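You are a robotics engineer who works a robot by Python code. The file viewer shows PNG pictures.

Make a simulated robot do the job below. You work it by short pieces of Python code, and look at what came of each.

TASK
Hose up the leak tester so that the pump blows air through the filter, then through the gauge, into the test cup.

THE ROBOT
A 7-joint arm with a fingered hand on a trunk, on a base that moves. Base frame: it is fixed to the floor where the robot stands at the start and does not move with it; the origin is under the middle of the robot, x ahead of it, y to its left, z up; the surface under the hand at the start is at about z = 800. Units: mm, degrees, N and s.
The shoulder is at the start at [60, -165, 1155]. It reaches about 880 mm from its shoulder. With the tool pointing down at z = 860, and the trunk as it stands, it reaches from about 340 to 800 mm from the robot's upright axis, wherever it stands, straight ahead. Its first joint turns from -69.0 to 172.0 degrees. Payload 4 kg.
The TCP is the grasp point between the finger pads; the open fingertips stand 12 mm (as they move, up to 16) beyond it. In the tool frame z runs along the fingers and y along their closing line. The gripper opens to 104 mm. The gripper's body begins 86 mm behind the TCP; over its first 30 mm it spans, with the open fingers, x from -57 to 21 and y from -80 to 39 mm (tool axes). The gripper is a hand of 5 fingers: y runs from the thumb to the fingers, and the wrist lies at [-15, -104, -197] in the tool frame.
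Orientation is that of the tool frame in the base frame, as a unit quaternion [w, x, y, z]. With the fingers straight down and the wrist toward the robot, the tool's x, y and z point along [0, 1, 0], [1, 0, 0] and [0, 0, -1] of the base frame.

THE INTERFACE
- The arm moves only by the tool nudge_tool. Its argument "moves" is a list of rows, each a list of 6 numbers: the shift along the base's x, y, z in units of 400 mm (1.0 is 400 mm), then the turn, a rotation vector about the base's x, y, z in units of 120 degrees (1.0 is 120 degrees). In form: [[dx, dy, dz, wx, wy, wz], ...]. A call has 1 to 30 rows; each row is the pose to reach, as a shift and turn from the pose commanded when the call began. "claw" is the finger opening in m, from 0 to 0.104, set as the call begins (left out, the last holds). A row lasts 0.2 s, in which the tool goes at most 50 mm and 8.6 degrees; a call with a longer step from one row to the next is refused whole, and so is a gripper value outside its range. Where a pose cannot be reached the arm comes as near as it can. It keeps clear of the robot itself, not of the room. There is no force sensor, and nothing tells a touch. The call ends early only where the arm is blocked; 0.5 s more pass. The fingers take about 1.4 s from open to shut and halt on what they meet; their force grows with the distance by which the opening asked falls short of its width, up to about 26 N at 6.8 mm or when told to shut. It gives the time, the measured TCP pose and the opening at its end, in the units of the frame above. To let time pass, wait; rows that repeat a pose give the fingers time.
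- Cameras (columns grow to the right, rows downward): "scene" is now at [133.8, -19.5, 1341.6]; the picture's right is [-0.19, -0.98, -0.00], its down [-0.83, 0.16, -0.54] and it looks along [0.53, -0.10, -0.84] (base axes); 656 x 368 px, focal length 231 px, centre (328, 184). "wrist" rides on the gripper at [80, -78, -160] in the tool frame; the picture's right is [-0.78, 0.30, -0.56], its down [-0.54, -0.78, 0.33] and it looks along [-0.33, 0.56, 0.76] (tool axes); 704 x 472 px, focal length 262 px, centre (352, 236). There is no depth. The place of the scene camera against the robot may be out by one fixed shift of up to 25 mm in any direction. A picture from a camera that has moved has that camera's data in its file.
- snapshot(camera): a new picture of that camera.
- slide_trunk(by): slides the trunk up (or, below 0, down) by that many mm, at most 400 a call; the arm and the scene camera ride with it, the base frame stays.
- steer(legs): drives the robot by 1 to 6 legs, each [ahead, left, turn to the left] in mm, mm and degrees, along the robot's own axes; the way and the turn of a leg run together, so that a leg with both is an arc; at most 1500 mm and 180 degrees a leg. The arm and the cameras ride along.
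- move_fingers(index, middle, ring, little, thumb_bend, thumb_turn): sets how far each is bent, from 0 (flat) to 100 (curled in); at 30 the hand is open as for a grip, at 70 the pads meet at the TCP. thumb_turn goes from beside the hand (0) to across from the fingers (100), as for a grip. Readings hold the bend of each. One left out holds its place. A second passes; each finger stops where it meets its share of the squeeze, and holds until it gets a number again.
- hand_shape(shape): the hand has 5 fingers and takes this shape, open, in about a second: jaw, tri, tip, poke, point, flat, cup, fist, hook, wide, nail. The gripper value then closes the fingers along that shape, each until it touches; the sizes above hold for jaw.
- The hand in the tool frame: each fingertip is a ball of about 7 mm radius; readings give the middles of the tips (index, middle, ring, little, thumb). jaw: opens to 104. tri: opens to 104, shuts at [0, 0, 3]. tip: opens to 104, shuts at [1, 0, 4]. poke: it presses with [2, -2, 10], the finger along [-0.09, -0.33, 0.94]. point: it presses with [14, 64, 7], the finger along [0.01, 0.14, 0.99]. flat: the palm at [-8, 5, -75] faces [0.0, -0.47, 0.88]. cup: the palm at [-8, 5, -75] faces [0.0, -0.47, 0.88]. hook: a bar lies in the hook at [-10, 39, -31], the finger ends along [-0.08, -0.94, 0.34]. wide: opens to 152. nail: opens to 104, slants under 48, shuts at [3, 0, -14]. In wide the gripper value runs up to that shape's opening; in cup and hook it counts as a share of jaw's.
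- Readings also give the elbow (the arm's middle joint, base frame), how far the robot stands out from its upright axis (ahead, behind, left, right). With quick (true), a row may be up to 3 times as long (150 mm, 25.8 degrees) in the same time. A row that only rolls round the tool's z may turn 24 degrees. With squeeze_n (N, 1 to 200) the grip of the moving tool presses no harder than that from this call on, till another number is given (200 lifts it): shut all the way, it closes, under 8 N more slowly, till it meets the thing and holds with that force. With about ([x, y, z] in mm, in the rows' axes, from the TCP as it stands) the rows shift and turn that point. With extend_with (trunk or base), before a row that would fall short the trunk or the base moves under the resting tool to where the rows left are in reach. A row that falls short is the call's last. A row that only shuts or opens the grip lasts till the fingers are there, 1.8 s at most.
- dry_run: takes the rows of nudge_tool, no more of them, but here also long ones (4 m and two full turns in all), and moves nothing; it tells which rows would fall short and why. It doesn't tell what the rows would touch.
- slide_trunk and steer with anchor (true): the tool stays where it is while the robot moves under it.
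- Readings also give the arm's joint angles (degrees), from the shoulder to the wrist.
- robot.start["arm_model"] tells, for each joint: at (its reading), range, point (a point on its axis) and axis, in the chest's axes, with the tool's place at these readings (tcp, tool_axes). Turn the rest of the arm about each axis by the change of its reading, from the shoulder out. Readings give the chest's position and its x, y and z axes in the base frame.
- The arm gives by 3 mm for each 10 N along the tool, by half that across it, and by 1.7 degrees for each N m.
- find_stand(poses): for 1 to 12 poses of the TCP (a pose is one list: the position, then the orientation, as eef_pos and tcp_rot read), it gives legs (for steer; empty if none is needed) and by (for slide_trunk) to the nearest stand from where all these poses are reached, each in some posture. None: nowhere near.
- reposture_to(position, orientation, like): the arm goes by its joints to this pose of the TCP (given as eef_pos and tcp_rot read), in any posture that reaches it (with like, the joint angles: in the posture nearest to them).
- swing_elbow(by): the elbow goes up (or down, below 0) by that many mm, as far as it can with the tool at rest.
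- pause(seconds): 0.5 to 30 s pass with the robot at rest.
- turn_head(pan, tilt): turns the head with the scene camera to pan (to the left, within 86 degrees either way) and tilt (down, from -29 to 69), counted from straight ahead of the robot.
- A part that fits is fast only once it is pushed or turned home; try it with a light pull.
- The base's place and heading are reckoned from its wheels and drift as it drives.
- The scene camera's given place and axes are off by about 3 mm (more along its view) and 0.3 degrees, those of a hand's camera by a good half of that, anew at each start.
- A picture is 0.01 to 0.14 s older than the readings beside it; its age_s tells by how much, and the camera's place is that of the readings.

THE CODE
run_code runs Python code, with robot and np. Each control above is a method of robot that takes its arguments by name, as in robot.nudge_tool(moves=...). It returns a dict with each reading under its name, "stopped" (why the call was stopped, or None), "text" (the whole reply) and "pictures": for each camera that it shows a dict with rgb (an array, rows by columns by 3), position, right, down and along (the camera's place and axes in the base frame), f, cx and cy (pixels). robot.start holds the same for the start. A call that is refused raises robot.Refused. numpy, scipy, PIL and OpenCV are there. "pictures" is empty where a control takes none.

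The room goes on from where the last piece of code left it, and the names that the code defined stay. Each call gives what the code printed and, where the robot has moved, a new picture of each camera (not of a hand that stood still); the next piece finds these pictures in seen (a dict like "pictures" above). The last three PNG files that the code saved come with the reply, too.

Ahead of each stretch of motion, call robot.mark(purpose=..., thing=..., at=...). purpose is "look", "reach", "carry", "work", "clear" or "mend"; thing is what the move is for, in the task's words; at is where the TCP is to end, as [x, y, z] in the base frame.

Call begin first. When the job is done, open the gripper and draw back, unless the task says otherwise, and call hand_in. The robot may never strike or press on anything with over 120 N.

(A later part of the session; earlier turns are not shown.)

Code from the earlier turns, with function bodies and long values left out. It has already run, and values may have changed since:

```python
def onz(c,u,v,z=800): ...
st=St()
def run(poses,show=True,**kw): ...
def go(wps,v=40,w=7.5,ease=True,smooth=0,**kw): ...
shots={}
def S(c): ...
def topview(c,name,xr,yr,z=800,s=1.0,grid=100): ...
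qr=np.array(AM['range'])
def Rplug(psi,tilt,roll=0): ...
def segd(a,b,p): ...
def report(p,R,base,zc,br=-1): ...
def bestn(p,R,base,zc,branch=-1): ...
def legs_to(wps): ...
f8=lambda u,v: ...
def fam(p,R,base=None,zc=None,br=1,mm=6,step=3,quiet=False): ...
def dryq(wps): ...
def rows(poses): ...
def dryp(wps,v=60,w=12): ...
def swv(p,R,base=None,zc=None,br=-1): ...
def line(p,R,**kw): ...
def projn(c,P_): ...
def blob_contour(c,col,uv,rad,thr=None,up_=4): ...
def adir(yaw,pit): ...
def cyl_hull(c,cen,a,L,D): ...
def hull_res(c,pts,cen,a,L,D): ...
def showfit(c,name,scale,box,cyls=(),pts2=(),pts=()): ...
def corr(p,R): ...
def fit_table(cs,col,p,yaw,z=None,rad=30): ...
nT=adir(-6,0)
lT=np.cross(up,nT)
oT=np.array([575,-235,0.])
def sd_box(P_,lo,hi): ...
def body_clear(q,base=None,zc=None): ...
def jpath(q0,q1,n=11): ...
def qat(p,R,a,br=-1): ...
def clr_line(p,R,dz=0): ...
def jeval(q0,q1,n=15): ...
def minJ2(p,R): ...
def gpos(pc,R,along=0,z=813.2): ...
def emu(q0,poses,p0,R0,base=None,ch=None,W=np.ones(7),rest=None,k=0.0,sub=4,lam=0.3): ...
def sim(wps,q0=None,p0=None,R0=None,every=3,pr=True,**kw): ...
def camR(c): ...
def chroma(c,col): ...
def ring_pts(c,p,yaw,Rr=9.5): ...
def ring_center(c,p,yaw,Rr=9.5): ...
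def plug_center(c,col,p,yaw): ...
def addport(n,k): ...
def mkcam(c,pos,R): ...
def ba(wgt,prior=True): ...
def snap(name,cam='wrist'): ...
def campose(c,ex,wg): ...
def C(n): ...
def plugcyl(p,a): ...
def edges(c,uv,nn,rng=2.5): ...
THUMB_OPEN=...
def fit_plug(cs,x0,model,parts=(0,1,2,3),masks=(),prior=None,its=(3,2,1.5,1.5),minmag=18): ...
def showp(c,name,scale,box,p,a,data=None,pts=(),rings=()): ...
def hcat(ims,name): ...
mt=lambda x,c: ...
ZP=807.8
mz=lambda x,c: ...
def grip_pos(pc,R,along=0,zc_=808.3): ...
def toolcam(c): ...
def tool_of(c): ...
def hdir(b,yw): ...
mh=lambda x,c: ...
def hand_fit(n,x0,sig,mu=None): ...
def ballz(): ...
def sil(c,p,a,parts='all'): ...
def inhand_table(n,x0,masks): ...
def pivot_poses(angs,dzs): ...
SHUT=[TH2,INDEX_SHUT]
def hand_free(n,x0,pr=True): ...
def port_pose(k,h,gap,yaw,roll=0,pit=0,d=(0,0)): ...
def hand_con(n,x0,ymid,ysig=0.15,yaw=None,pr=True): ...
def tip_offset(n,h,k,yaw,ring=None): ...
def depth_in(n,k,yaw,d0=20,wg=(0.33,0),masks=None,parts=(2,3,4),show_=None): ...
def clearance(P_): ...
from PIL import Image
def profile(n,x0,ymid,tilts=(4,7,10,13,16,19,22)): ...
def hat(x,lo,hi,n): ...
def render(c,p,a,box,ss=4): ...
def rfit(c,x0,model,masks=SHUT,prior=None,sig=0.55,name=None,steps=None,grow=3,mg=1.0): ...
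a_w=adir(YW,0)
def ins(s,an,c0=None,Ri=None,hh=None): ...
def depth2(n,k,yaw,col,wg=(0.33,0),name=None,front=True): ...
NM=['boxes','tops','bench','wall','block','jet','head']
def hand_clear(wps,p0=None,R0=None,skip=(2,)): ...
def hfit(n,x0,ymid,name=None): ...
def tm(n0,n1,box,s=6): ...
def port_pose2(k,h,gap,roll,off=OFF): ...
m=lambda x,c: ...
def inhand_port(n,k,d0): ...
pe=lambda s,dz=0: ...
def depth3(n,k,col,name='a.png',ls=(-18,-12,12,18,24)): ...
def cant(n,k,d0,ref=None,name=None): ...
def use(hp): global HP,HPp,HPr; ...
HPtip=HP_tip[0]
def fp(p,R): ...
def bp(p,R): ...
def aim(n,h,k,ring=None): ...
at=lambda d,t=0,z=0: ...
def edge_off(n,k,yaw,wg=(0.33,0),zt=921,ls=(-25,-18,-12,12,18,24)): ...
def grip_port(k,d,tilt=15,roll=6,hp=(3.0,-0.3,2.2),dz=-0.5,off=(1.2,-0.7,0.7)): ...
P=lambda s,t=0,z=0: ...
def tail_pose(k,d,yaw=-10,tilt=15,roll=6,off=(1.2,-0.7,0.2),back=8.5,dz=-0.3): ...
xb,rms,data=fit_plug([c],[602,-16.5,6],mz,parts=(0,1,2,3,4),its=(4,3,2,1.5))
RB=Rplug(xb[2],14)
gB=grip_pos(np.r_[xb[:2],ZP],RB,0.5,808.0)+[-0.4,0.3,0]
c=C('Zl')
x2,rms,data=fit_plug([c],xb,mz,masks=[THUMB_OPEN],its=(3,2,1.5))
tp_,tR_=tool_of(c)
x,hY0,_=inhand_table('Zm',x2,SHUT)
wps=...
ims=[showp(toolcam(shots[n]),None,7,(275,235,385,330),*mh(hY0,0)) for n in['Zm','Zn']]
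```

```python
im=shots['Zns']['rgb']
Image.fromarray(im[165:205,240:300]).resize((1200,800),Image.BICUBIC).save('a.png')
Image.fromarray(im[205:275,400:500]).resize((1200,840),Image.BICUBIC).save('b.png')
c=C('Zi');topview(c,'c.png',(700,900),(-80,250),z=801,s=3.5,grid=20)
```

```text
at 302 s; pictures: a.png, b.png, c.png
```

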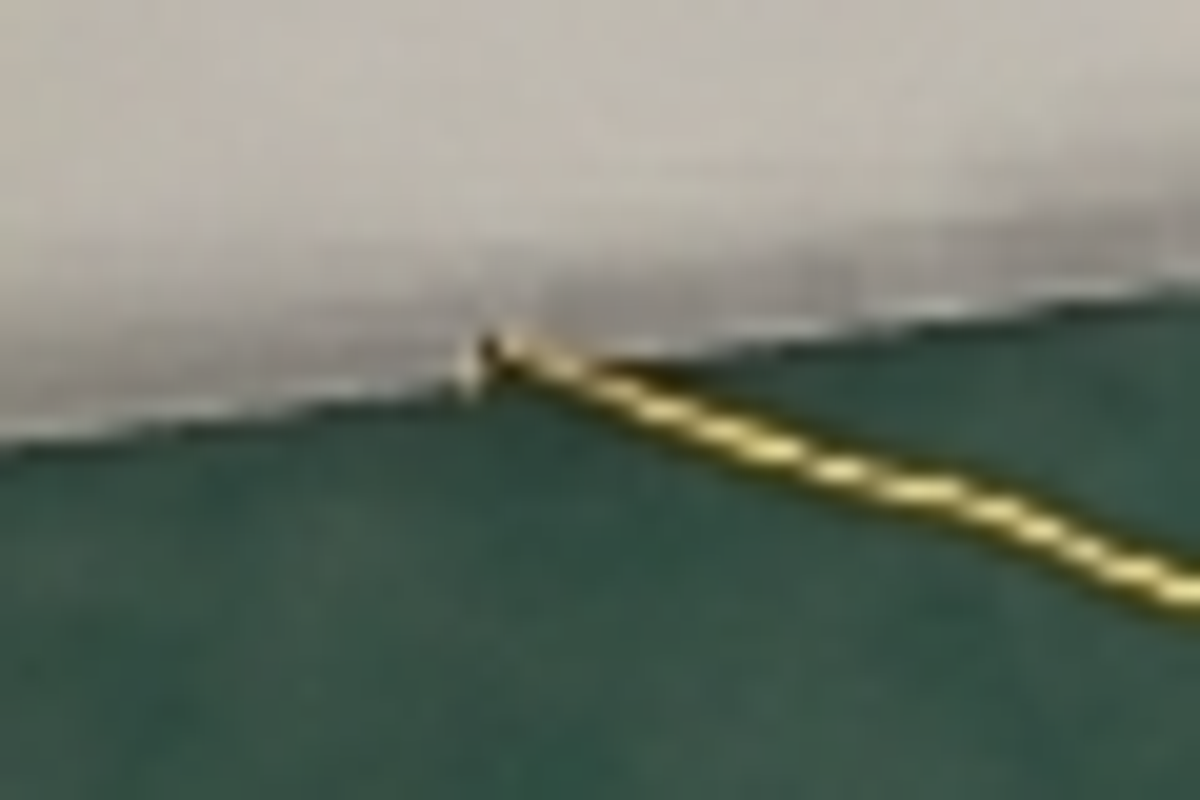

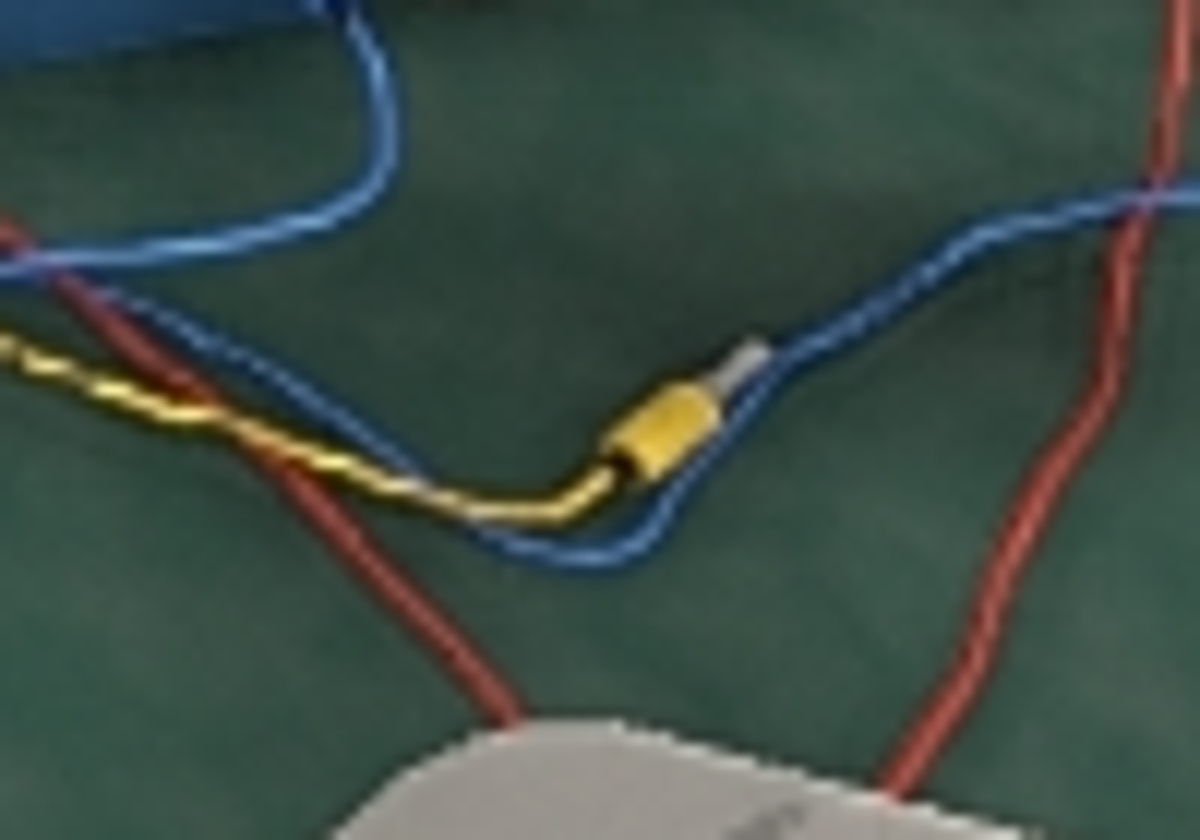

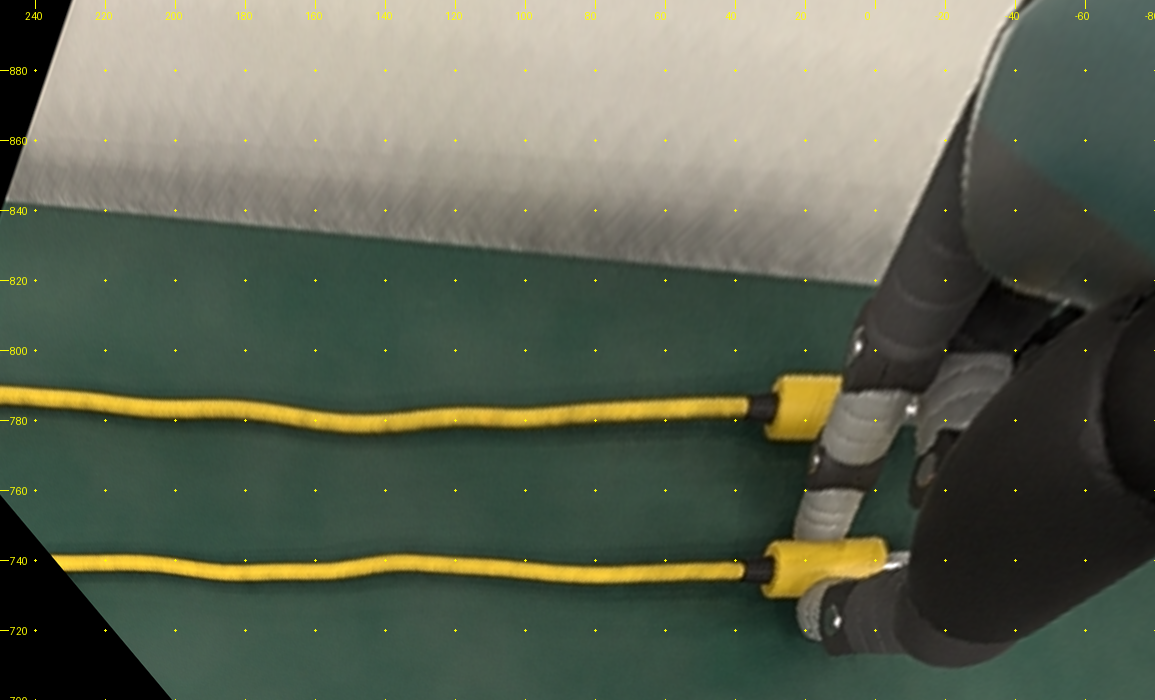

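```python
import inspect
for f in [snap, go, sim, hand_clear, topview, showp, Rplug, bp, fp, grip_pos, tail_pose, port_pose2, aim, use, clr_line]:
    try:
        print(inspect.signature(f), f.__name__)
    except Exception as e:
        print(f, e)
print(st.p, st.r.get('text','')[:1500] if hasattr(st,'r') else None)
snap('cur_s','scene')
snap('cur_w')
from PIL import Image
c=C('cur_s')
im=Image.fromarray(c['rgb']).resize((1312,736),Image.LANCZOS); im.save('cur_s.png')
im=Image.fromarray(C('cur_w')['rgb']).resize((1056,708),Image.LANCZOS); im.save('cur_w.png')
```

```text
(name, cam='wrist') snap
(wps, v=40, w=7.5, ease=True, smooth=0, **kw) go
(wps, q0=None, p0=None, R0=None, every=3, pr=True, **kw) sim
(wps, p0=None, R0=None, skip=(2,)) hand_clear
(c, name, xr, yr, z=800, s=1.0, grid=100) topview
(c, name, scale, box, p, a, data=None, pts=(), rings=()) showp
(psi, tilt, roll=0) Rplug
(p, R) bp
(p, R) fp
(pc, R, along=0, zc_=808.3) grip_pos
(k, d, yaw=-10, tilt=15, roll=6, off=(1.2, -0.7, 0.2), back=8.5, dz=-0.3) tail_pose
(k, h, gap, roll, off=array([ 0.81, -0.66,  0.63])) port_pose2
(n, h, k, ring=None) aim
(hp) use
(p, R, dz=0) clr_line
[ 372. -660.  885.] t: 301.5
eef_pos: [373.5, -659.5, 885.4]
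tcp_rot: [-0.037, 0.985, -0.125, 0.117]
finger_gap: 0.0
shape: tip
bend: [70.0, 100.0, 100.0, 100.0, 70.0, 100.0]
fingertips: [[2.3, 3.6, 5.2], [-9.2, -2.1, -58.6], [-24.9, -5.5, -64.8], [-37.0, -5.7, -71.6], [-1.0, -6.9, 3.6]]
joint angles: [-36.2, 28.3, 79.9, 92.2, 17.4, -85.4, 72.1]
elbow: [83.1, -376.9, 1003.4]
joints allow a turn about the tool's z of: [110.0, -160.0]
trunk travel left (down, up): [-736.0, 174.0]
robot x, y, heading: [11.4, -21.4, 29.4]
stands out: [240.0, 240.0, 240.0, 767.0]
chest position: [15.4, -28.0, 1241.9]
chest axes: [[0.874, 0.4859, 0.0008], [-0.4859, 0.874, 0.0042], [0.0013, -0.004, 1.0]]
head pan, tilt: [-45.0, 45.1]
at 302 s; pictures: cur_s.png, cur_w.png
```

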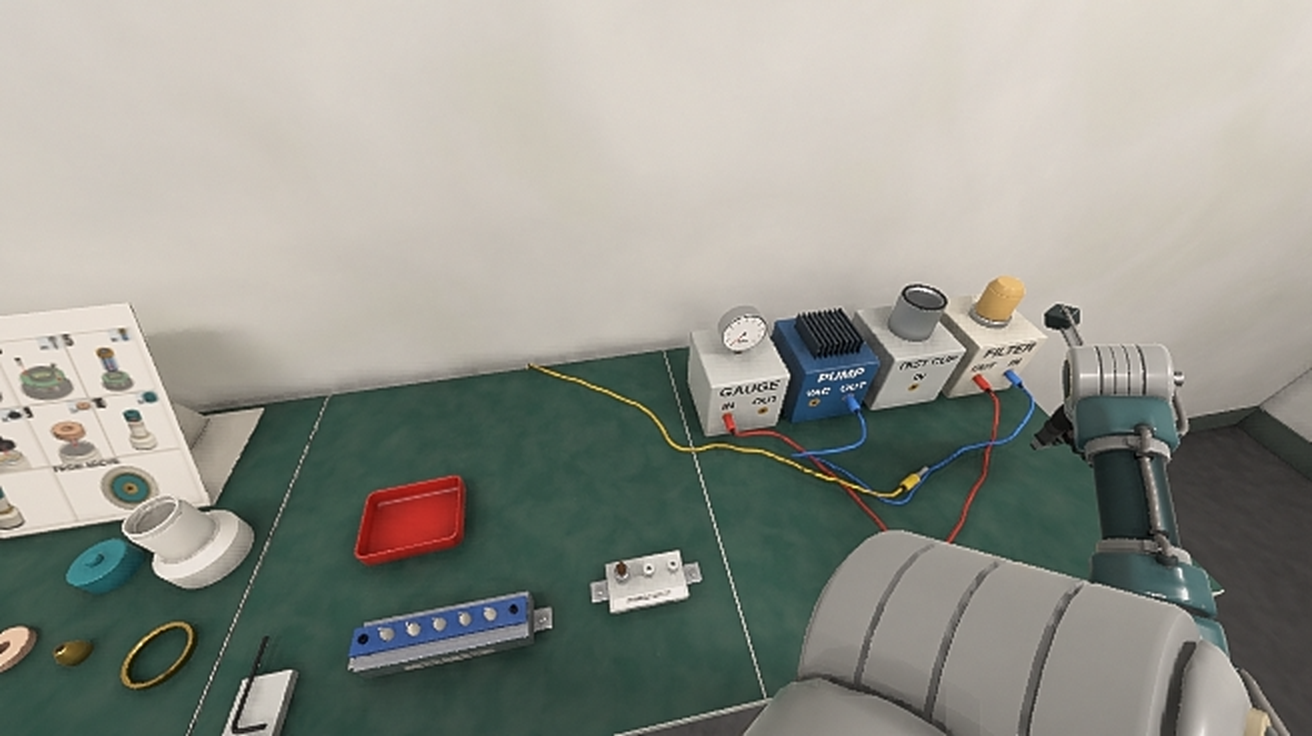

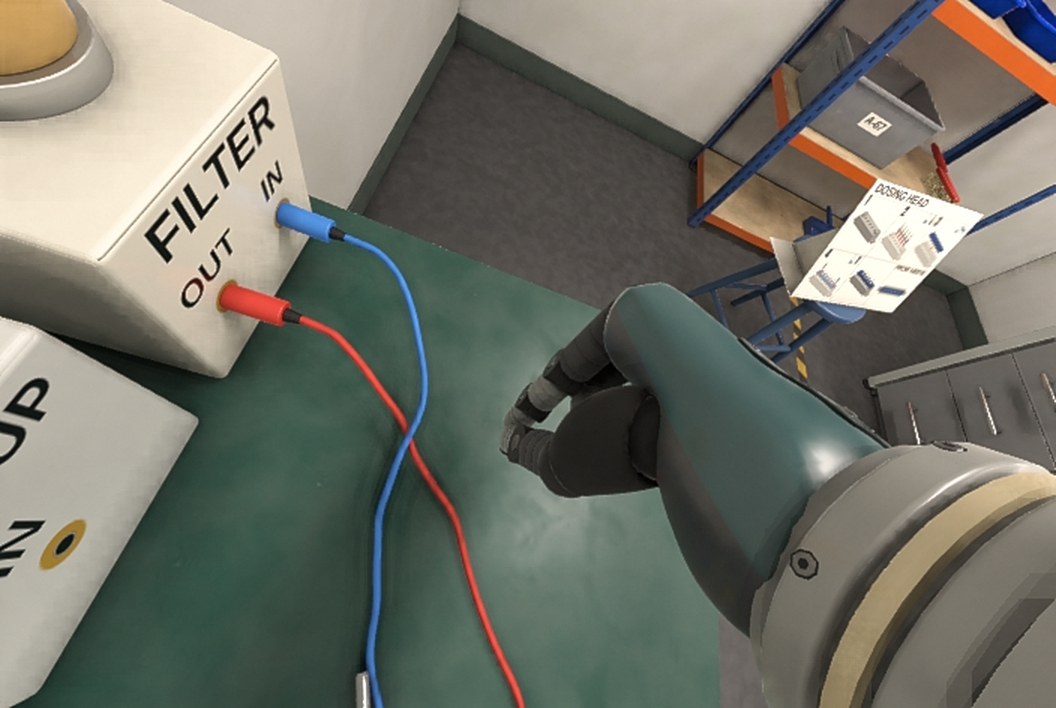

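```python
c=C('cur_s')
im=Image.fromarray(c['rgb']).crop((240,165,320,215)).resize((1280,800),Image.BICUBIC); im.save('z1.png')
try:
    topview(c,'tv.png',(300,900),(-700,200),z=803,s=1.3,grid=50)
except Exception as e: print(e)
```

```text
at 302 s; pictures: z1.png, tv.png
```

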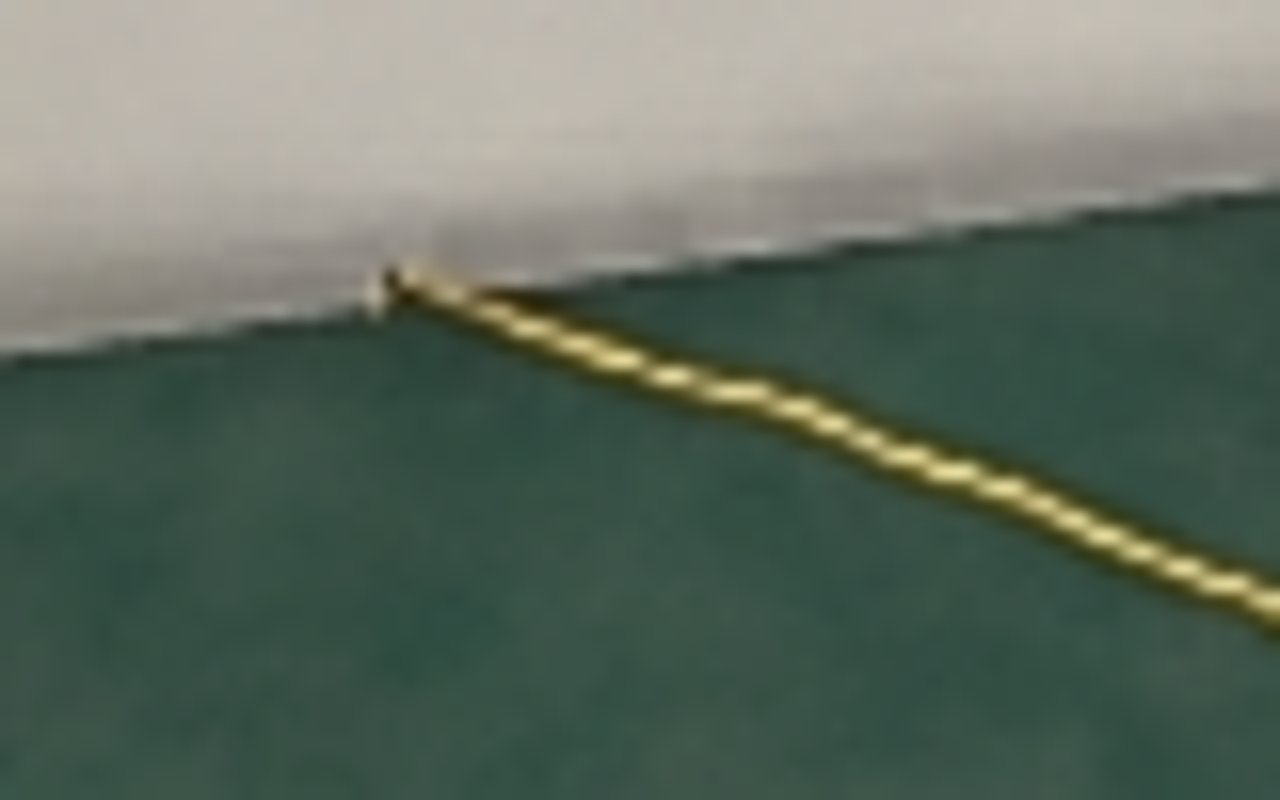

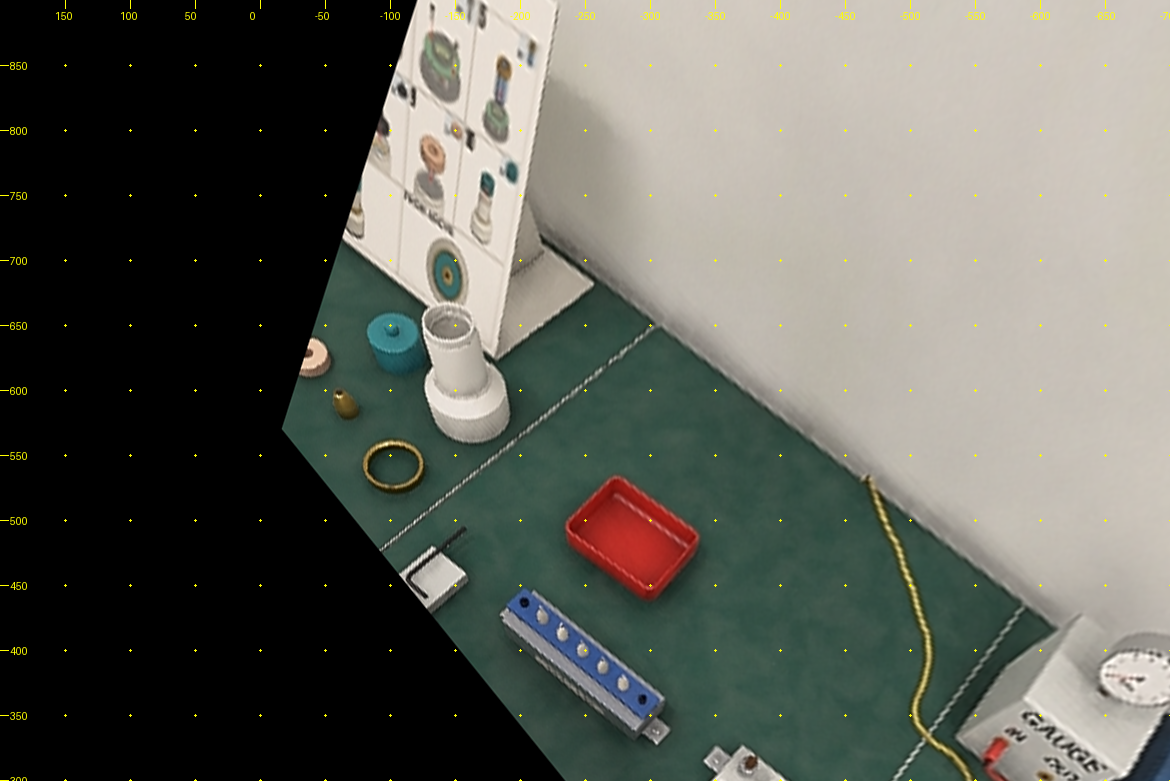

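```python
c=S(shots['cur_s'])
topview(c,'tv.png',(300,900),(-700,200),z=803,s=1.3,grid=50)
```

```text
at 302 s; pictures: tv.png
```

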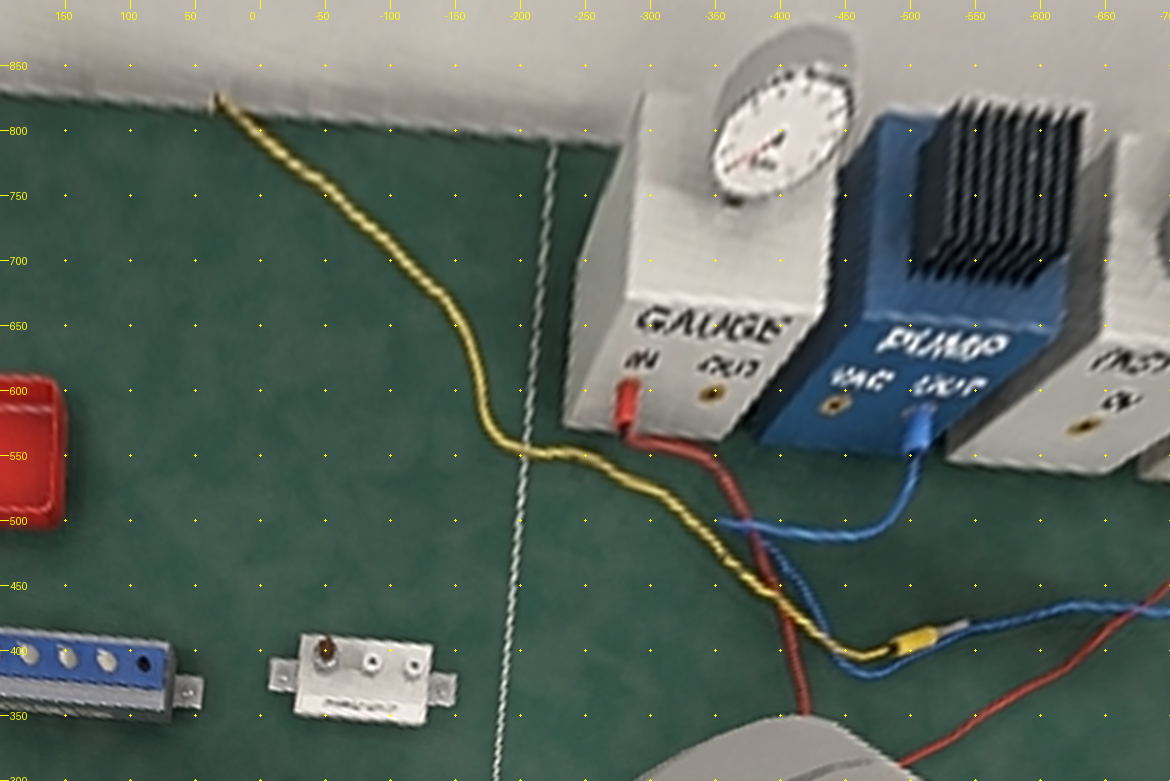

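```python
cw=C('cur_w');cs=S(shots['cur_s'])
Image.fromarray(cw['rgb']).crop((200,0,500,170)).resize((1200,680),Image.BICUBIC).save('z1.png')
Image.fromarray(cs['rgb']).crop((570,170,656,250)).resize((1032,960),Image.BICUBIC).save('z2.png')
for u,v in [(457/1.5,42/1.5),(400/1.5,135/1.5),(360/1.5,205/1.5),(560/1.5,88/1.5),(690/1.5,160/1.5)]:
    print(onz(cw,u,v,0))
for u,v in [(1190/2,437/2),(1250/2,423/2)]:
    print(onz(cs,u,v,0))
print(oT,nT,lT,NM)
print([k for k in shots.keys()][-40:])
```

```text
[  582.66 -2458.42     0.  ]
[  666.35 -1825.21     0.  ]
[  704.88 -1479.4      0.  ]
[  107.07 -2462.9      0.  ]
[ -601.03 -2364.79     0.  ]
[  606.75 -2247.3      0.  ]
[  592.01 -2539.37     0.  ]
[ 575. -235.    0.] [ 0.99 -0.1   0.  ] [ 0.1   0.99 -0.  ] ['boxes', 'tops', 'bench', 'wall', 'block', 'jet', 'head']
['Yk', 'Yl', 'Yls', 'Ym', 'Yn', 'Yo', 'Yp', 'Yq', 'Yr', 'Ys', 'Yt', 'Yu', 'Yv', 'Yvs', 'Yw', 'Yx', 'Yy', 'Yz', 'Za', 'Zb', 'Zc', 'Zd', 'Zds', 'Ze', 'Zf', 'Zg', 'Zgs', 'Zh', 'Zhs', 'Zi', 'Zj', 'Zjs', 'Zk', 'Zks', 'Zl', 'Zm', 'Zn', 'Zns', 'cur_s', 'cur_w']
at 302 s; pictures: z1.png, z2.png
```

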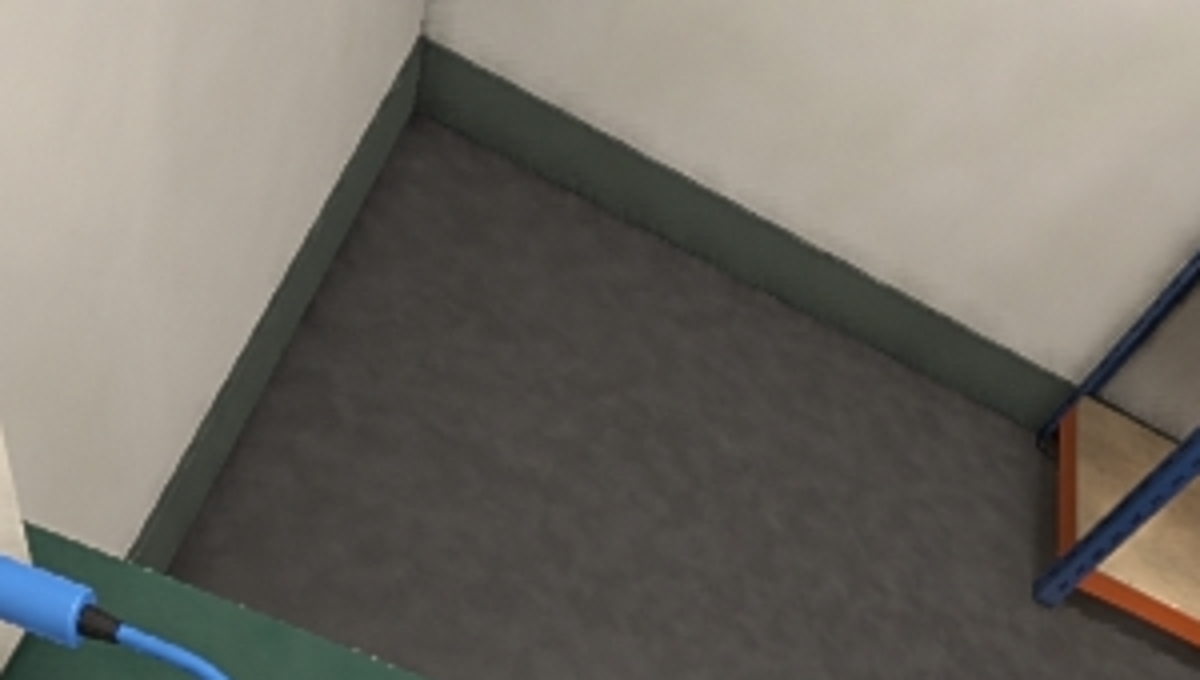

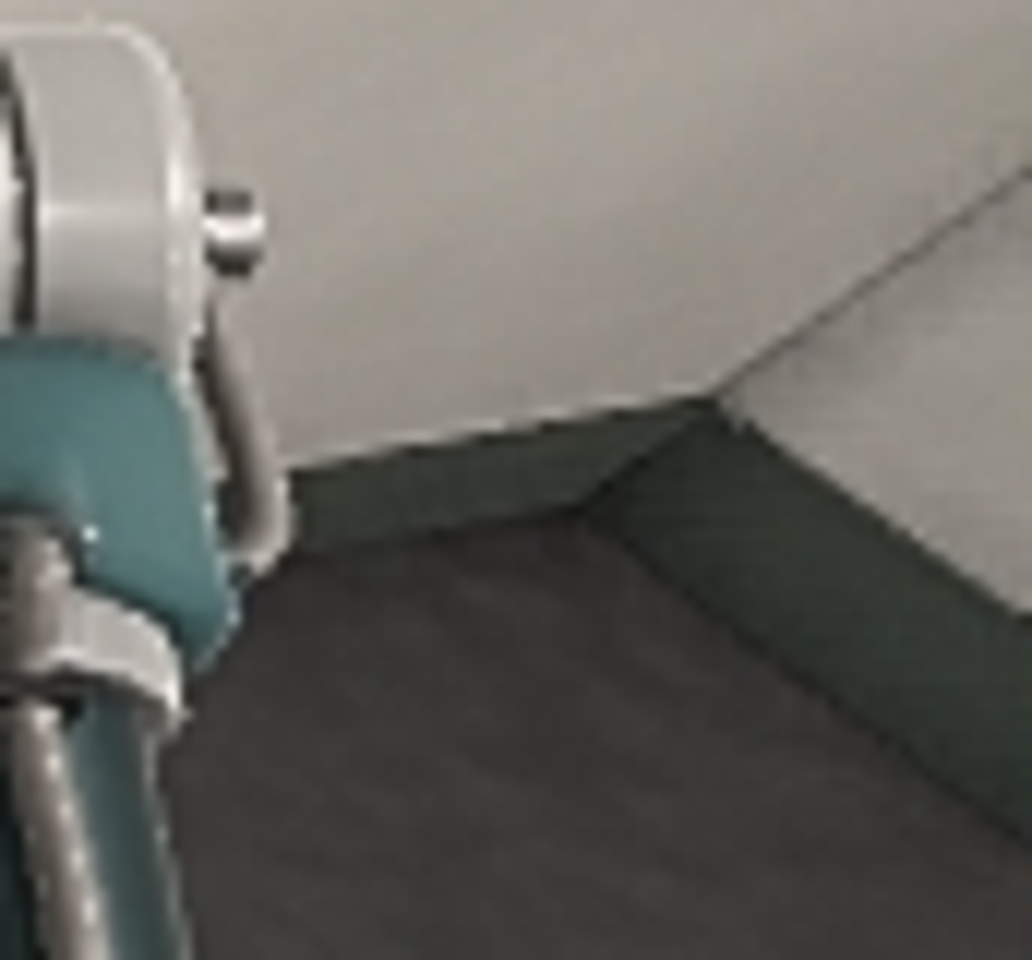

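```python
for u,v in [(415,118),(300,325),(172,573)]:
    p=onz(cw,200+u/4,v/4,0);print(p, p[0]-0.093*p[1])
for u,v in [(300,558),(580,510)]:
    p=onz(cs,570+u/12,170+v/12,0);print(p, p[0]-0.093*p[1])
for u,v in [(100,348),(700,266),(1250,196)]:
    p=onz(cs,240+u/16,165+v/16,801);print('edge',p, p[0]-0.093*p[1])
print(onz(cs,240+392/16,165+280/16,806))
```

```text
[  585.08 -2440.02     0.  ] 811.9967354199969
[  642.46 -1909.28     0.  ] 820.0248144965658
[  683.11 -1448.31     0.  ] 817.8066885054235
[  620.51 -2266.95     0.  ] 831.3351553259631
[  599.21 -2479.17     0.  ] 829.7712487007882
edge [822.29 101.98 801.  ] 812.8031828498735
edge [810.58 -37.95 801.  ] 814.1093216107862
edge [ 797.61 -171.15  801.  ] 813.5283786424795
[820.9   33.28 806.  ]
at 302 s; pictures: none, as the robot has not moved
```

```python
use(HPtip)
Rh=Rplug(50,25,0)
wps=[([420,-450,960],Rplug(5,15,4)),([540,-170,950],Rplug(35,22,0)),([735,-70,872],Rh)]
q,p,R=sim(wps);hand_clear(wps)
wps2=[([785,-10,811],Rh),([790,0,950],Rh)]
sim(wps2,q,p,R);hand_clear(wps2,p,R)
print(clr_line(np.array([785,-10,811.]),Rh))
print(HPtip)
```

```text
21 rows; end [ 18  30  -3  91   2 -74  81] min margin 5 joint 4 row 11 arm clear 98 body 40 [0, 0] min|J6| 74 maxJ2 33
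hand clear: boxes 31 (part (-35, 30, -60) at [ 600 -139  926]); wall 28 (part (10, 55, -45) at [735 -70 872])
7 rows; end [ 37  25  -9  79  -1 -81  78] min margin 34 joint 6 row 7 arm clear 85 body 1 [2, 3] min|J6| 65 maxJ2 29
hand clear: wall -19 (part (10, 55, -45) at [790   0 950])
 -45:m12/c67 -30:m16/c60 -15:m24/c43 0:m30/c41 15:m40/c59 30:m46/c81 45:m53/c104 60:m54/c100 75:m56/c105
[((0, 19, 3), 8), ((0, -20, 3), 8), ((4, 35, -15), 10), ((10, 55, -45), 12), ((12, 50, -75), 14), ((0, -40, -25), 11), ((0, -55, -60), 14), ((-35, 30, -60), 22), ((-15, -10, -105), 42), ((-15, -55, -150), 45), ((80, -78, -160), 22), ((85, -88, -178), 22), ((40, -85, -170), 15)]
at 302 s; pictures: none, as the robot has not moved
```

```python
Rh=Rplug(50,28,-7)
wps=[([450,-450,905],Rplug(2,13,4)),([525,-190,905],Rplug(28,16,0)),([600,-105,895],Rplug(40,22,-4)),([735,-70,865],Rh)]
q,p,R=sim(wps);hand_clear(wps)
wps2=[([785,-10,811],Rh),([790,0,950],Rh)]
sim(wps2,q,p,R);hand_clear(wps2,p,R)
print(qr)
```

```text
20 rows; end [ 14  29  -3  92  -7 -67  84] min margin 9 joint 6 row 13 arm clear 81 body 24 [2, 0] min|J6| 67 maxJ2 29
hand clear: boxes 14 (part (10, 55, -45) at [ 542 -172  903]); wall 34 (part (10, 55, -45) at [735 -70 865])
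7 rows; end [ 33  24  -8  83  -9 -76  80] min margin 39 joint 6 row 7 arm clear 73 body 4 [2, 3] min|J6| 60 maxJ2 27
hand clear: wall -13 (part (10, 55, -45) at [790   0 950])
[[ -66.  170.]
 [ -23.  147.]
 [-147.  147.]
 [   2.  144.]
 [-164.  164.]
 [-115.  115.]
 [-172.  172.]]
at 302 s; pictures: none, as the robot has not moved
```

```python
wps=[([445,-450,905],Rplug(2,13,4)),([505,-185,908],Rplug(28,18,0)),([590,-85,900],Rplug(40,24,-4)),([738,-62,862],Rh)]
q,p,R=sim(wps);hand_clear(wps)
robot.mark(purpose='mend',thing='yellow hose, whose plug hangs behind the bench',at=[738,-62,862])
go(wps,smooth=1.5,claw=0.025)
snap('Ha');snap('Has','scene')
c=C('Ha');Image.fromarray(c['rgb']).resize((1408,944),Image.BICUBIC).save('z1.png')
```

```text
21 rows; end [ 15  27  -4  91  -8 -67  84] min margin 8 joint 4 row 12 arm clear 73 body 43 [2, 0] min|J6| 67 maxJ2 27
hand clear: boxes 29 (part (10, 55, -45) at [ 526 -161  906]); wall 32 (part (10, 55, -45) at [738 -62 862])
t 306.9 pos [739.6 -63.5 861.9] err [ 1.6 -1.5 -0.1] rot err [-0.11  0.05  0.15] gap 25.3 stopped None q [14.8, 27.7, -4.0, 91.8, -7.7, -67.8, 84.0] elbow [308.2, -226.1, 957.0]
at 307 s; pictures: scene, wrist, z1.png
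```

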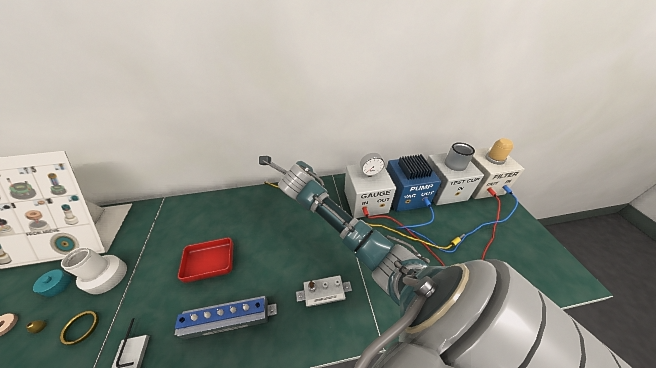

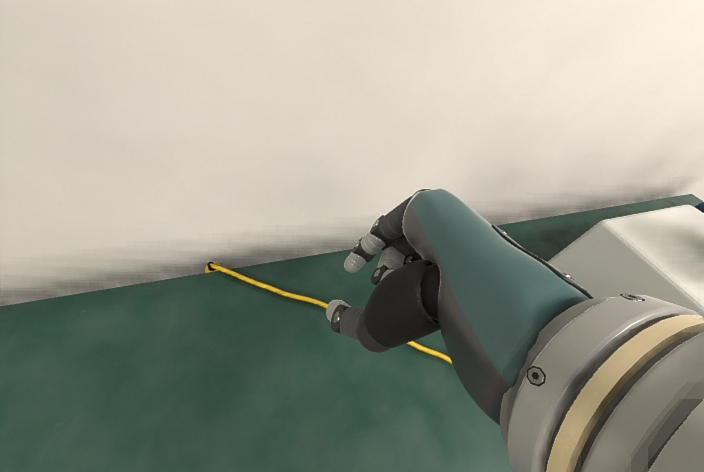

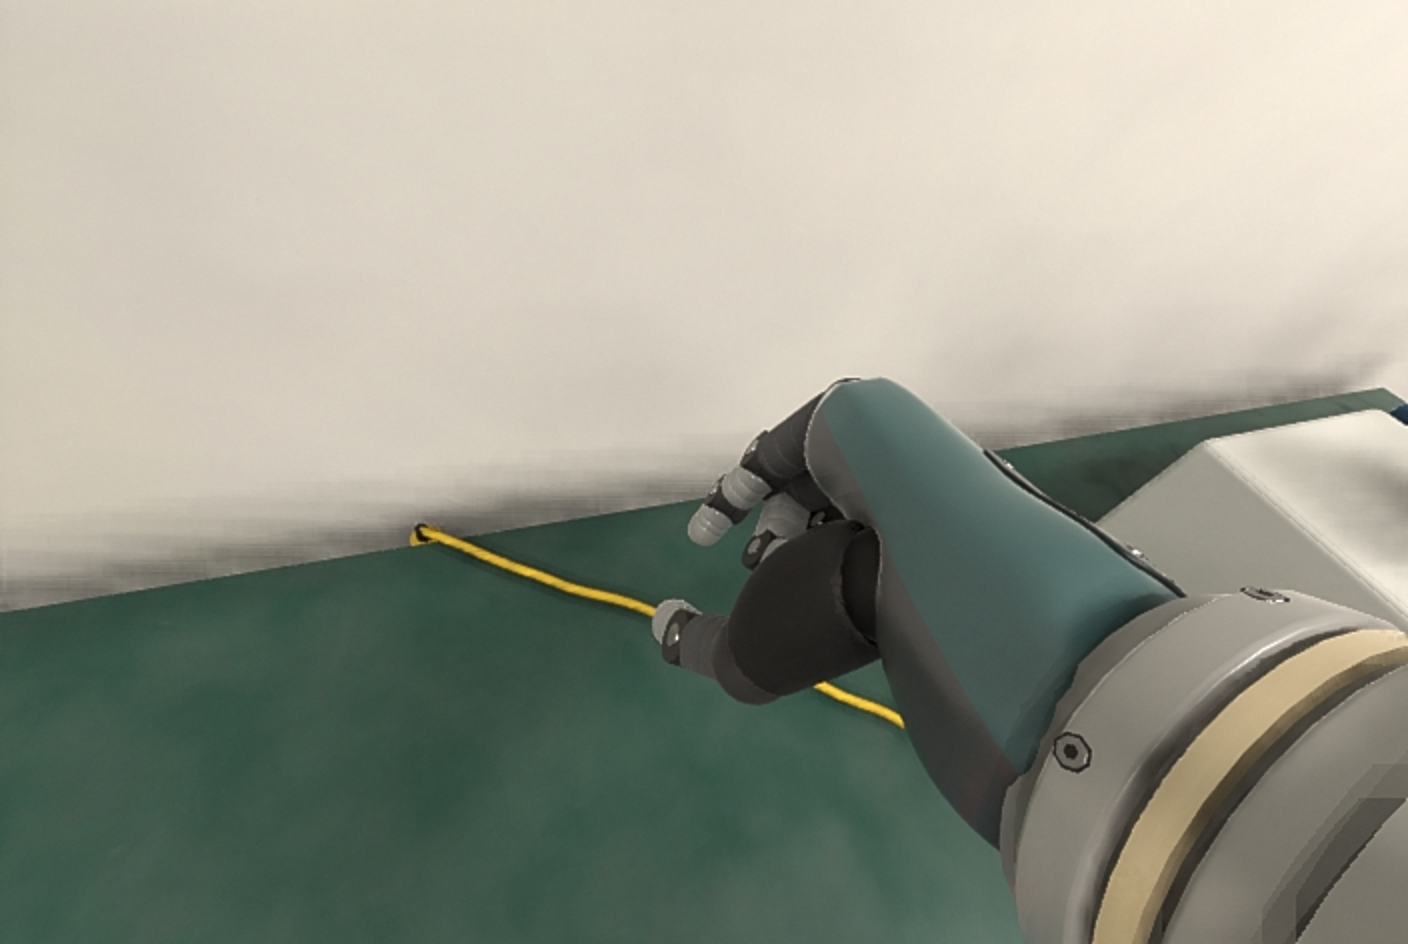

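```python
c=C('Ha')
Image.fromarray(c['rgb']).crop((195,245,335,325)).resize((1400,800),Image.BICUBIC).save('z1.png')
print(c['position'])
for u,v in [(0,612),(400,546),(690,500),(1000,451),(1380,388)]:
    p=onz(c,u/2,v/2,801);print('edge',p,p[0]-0.093*p[1])
def hose_pts(c,cols,vr,col='y'):
    ch=chroma(c,col).astype(float);out=[]
    for u in cols:
        s=ch[vr[0]:vr[1],u];j=s.argmax();w=np.clip(s-0.5*s[j],0,None)*(abs(np.arange(len(s))-j)<6)
        out.append((u+.5,vr[0]+.5+(w@np.arange(len(s)))/w.sum(),(np.clip(s/s[j],0,1)*(abs(np.arange(len(s))-j)<6)).sum()))
    return np.array(out)
hp=hose_pts(c,range(215,325,8),(255,320))
for u,v,w in hp: print(round(u),round(v,1),round(w,1),onz(c,u,v,803.3))
print(st.r['fingertips'])
```

```text
[ 660.57   -1.35 1031.95]
edge [836.06 180.06 801.  ] 819.3120895966975
edge [823.21  43.48 801.  ] 819.1671183642015
edge [808.55 -99.25 801.  ] 817.78368621342
edge [ 785.32 -324.12  801.  ] 815.4610524494495
edge [ 737.42 -821.57  801.  ] 813.8310619947796
216 266.9 6.8 [824.42  29.63 803.3 ]
224 269.8 5.1 [818.91  23.27 803.3 ]
232 272.9 5.1 [813.39  16.95 803.3 ]
240 276.4 5.3 [807.27  10.76 803.3 ]
248 279.7 5.1 [801.51   4.56 803.3 ]
256 282.9 5.0 [795.88  -1.62 803.3 ]
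264 285.8 5.0 [790.61  -7.82 803.3 ]
272 288.5 5.0 [785.55 -14.05 803.3 ]
280 291.6 5.1 [780.11 -20.15 803.3 ]
288 294.5 4.8 [774.99 -26.3  803.3 ]
296 296.6 4.9 [770.52 -32.6  803.3 ]
304 298.3 4.9 [766.48 -39.04 803.3 ]
312 300.5 4.9 [762.   -45.34 803.3 ]
320 303.0 5.0 [757.23 -51.54 803.3 ]
[[-0.4, 20.0, 3.9], [-8.4, -3.4, -47.2], [-24.8, -6.7, -56.4], [-36.1, -7.7, -61.9], [0.5, -20.5, 2.8]]
at 307 s; pictures: z1.png
```

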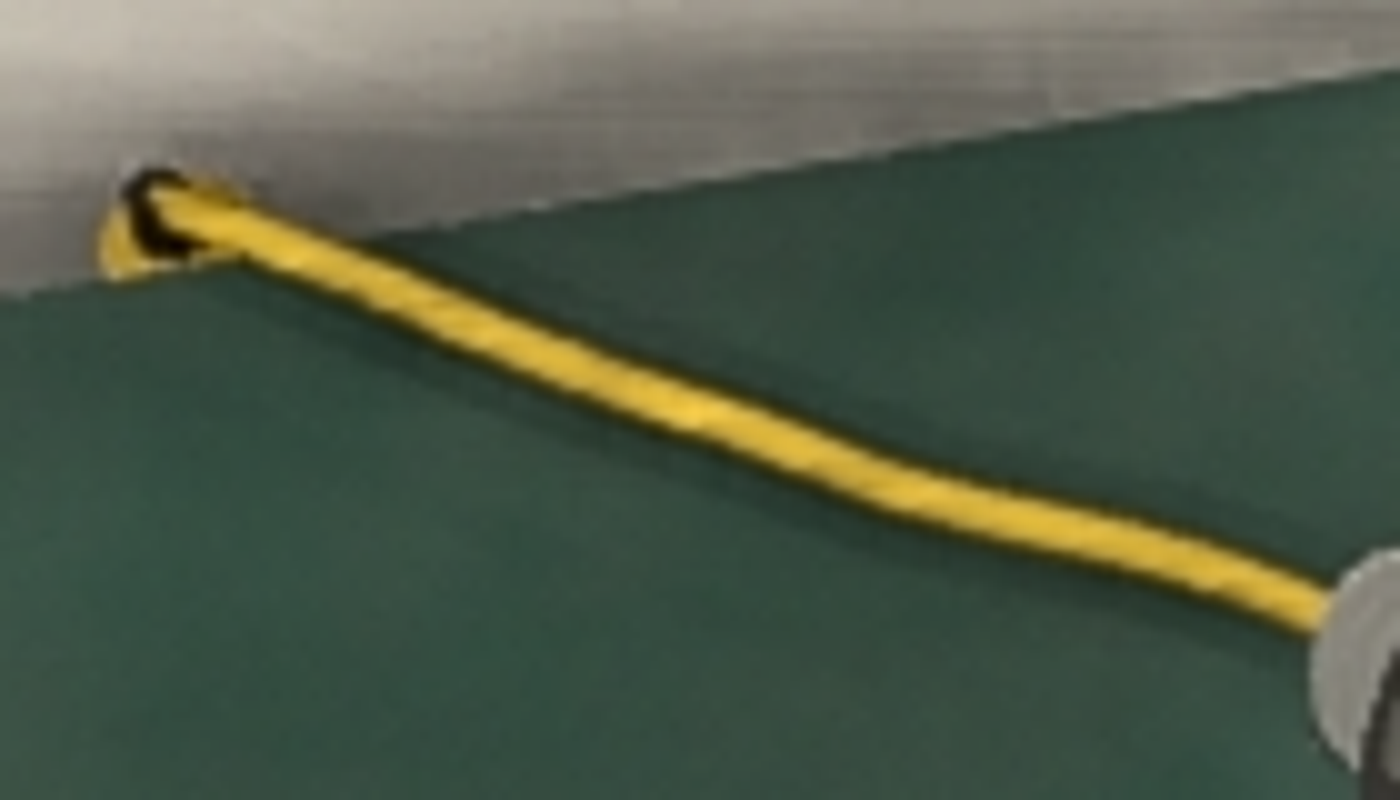

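```python
HPsh=[((1,5,4),8),((0,-7,3),8),((4,25,-15),10),((10,43,-45),12),((12,42,-75),14),((0,-30,-25),11),((0,-50,-60),14),((-35,30,-60),22),((-15,-10,-105),42),((-15,-55,-150),45),((80,-78,-160),22),((85,-88,-178),22),((40,-85,-170),15)]
for R in [Rplug(48,28,-7),Rplug(48,35,-7),Rplug(45,35,-4),Rplug(25,35,-12),Rplug(15,30,-10)]:
    ex=[(R.apply(p)@a_w+r) for p,r in HPsh]
    print('toward wall',np.round(max(ex)),'balls z',[np.round(R.apply(t)[2],1) for t in ([-0.4,16,4.2],[0.5,-16,3.0],[1,6,4.8],[0,-9,3.5])],'low',[np.round(R.apply(p)[2]-r) for p,r in HPsh[7:9]])
Rg=Rplug(48,33,-3)
pc=np.array([794.5,-3.3,803.3])
pg=grip_pos(pc,Rg,0,807.4);print(pg)
use(HPsh)
w1=[(pg+[-4,-4,14],Rg),(pg,Rg)]
q,p,R=sim(w1);hand_clear(w1,skip=())
w2=[(pg+[4,6,25],Rg),([812,24,865],Rplug(35,35,-10)),([815,30,925],Rplug(25,35,-12))]
q,p,R=sim(w2,q,p,R);hand_clear(w2,pg,Rg)
```

```text
toward wall 35.0 balls z [np.float64(-1.9), np.float64(-4.3), np.float64(-3.0), np.float64(-4.2)] low [np.float64(18.0), np.float64(42.0)]
toward wall 32.0 balls z [np.float64(-1.7), np.float64(-4.1), np.float64(-2.6), np.float64(-3.9)] low [np.float64(11.0), np.float64(34.0)]
toward wall 31.0 balls z [np.float64(-2.5), np.float64(-3.3), np.float64(-2.9), np.float64(-3.5)] low [np.float64(9.0), np.float64(35.0)]
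toward wall 16.0 balls z [np.float64(-0.3), np.float64(-5.4), np.float64(-2.0), np.float64(-4.7)] low [np.float64(13.0), np.float64(32.0)]
toward wall 14.0 balls z [np.float64(-1.0), np.float64(-5.1), np.float64(-2.6), np.float64(-4.5)] low [np.float64(17.0), np.float64(38.0)]
[793.03  -4.95 810.23]
4 rows; end [ 26  20  -7  68 -12 -54  91] min margin 43 joint 2 row 4 arm clear 62 body -3 [1, 2] min|J6| 54 maxJ2 26
hand clear: bench -2 (part (0, -7, 3) at [793  -5 810]); wall -6 (part (10, 43, -45) at [793  -5 810])
6 rows; end [ 41  10 -10  64 -39 -78 107] min margin 33 joint 2 row 6 arm clear 56 body -6 [0, 3] min|J6| 56 maxJ2 20
hand clear: wall -10 (part (10, 43, -45) at [798   3 833])
at 307 s; pictures: none, as the robot has not moved
```

```python
Rg=Rplug(47,29,-3)
pc=np.array([788.5,-10.4,803.3])
pg=grip_pos(pc,Rg,0,807.6);print(pg)
w1=[(pg+[-6,-6,16],Rg),(pg,Rg)]
q,p,R=sim(w1);hand_clear(w1,skip=())
robot.mark(purpose='mend',thing='yellow hose, whose plug hangs behind the bench',at=list(np.round(pg)))
go(w1,v=25,smooth=0.7,claw=0.016)
snap('Hb');c=C('Hb')
showp(c,'z1.png',6,(250,220,450,350),None,None,pts=[pc,pc+[0,0,5]])
print(st.r['fingertips'],[st.mp+st.mR.apply(st.r['fingertips'][i]) for i in (0,4)])
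```

```text
[787.12 -11.89 810.57]
4 rows; end [ 27  21  -7  69 -12 -59  89] min margin 44 joint 2 row 4 arm clear 64 body -3 [1, 2] min|J6| 59 maxJ2 26
hand clear: bench -1 (part (0, -7, 3) at [787 -12 811]); wall -2 (part (10, 43, -45) at [787 -12 811])
t 308.4 pos [787.3 -13.1 813.1] err [ 0.18 -1.21  2.53] rot err [-0.26  0.24 -0.16] gap 17.4 stopped None q [26.9, 20.0, -7.0, 69.3, -13.1, -59.5, 88.6] elbow [344.0, -158.2, 963.9]
[[-0.2, 14.1, 4.0], [-9.2, -4.3, -46.9], [-24.8, -7.9, -56.7], [-36.1, -7.7, -61.9], [1.2, -12.0, 2.5]] [array([798.9 , -21.59, 810.24]), array([780.16,  -3.32, 810.85])]
at 308 s; pictures: scene, wrist, z1.png
```

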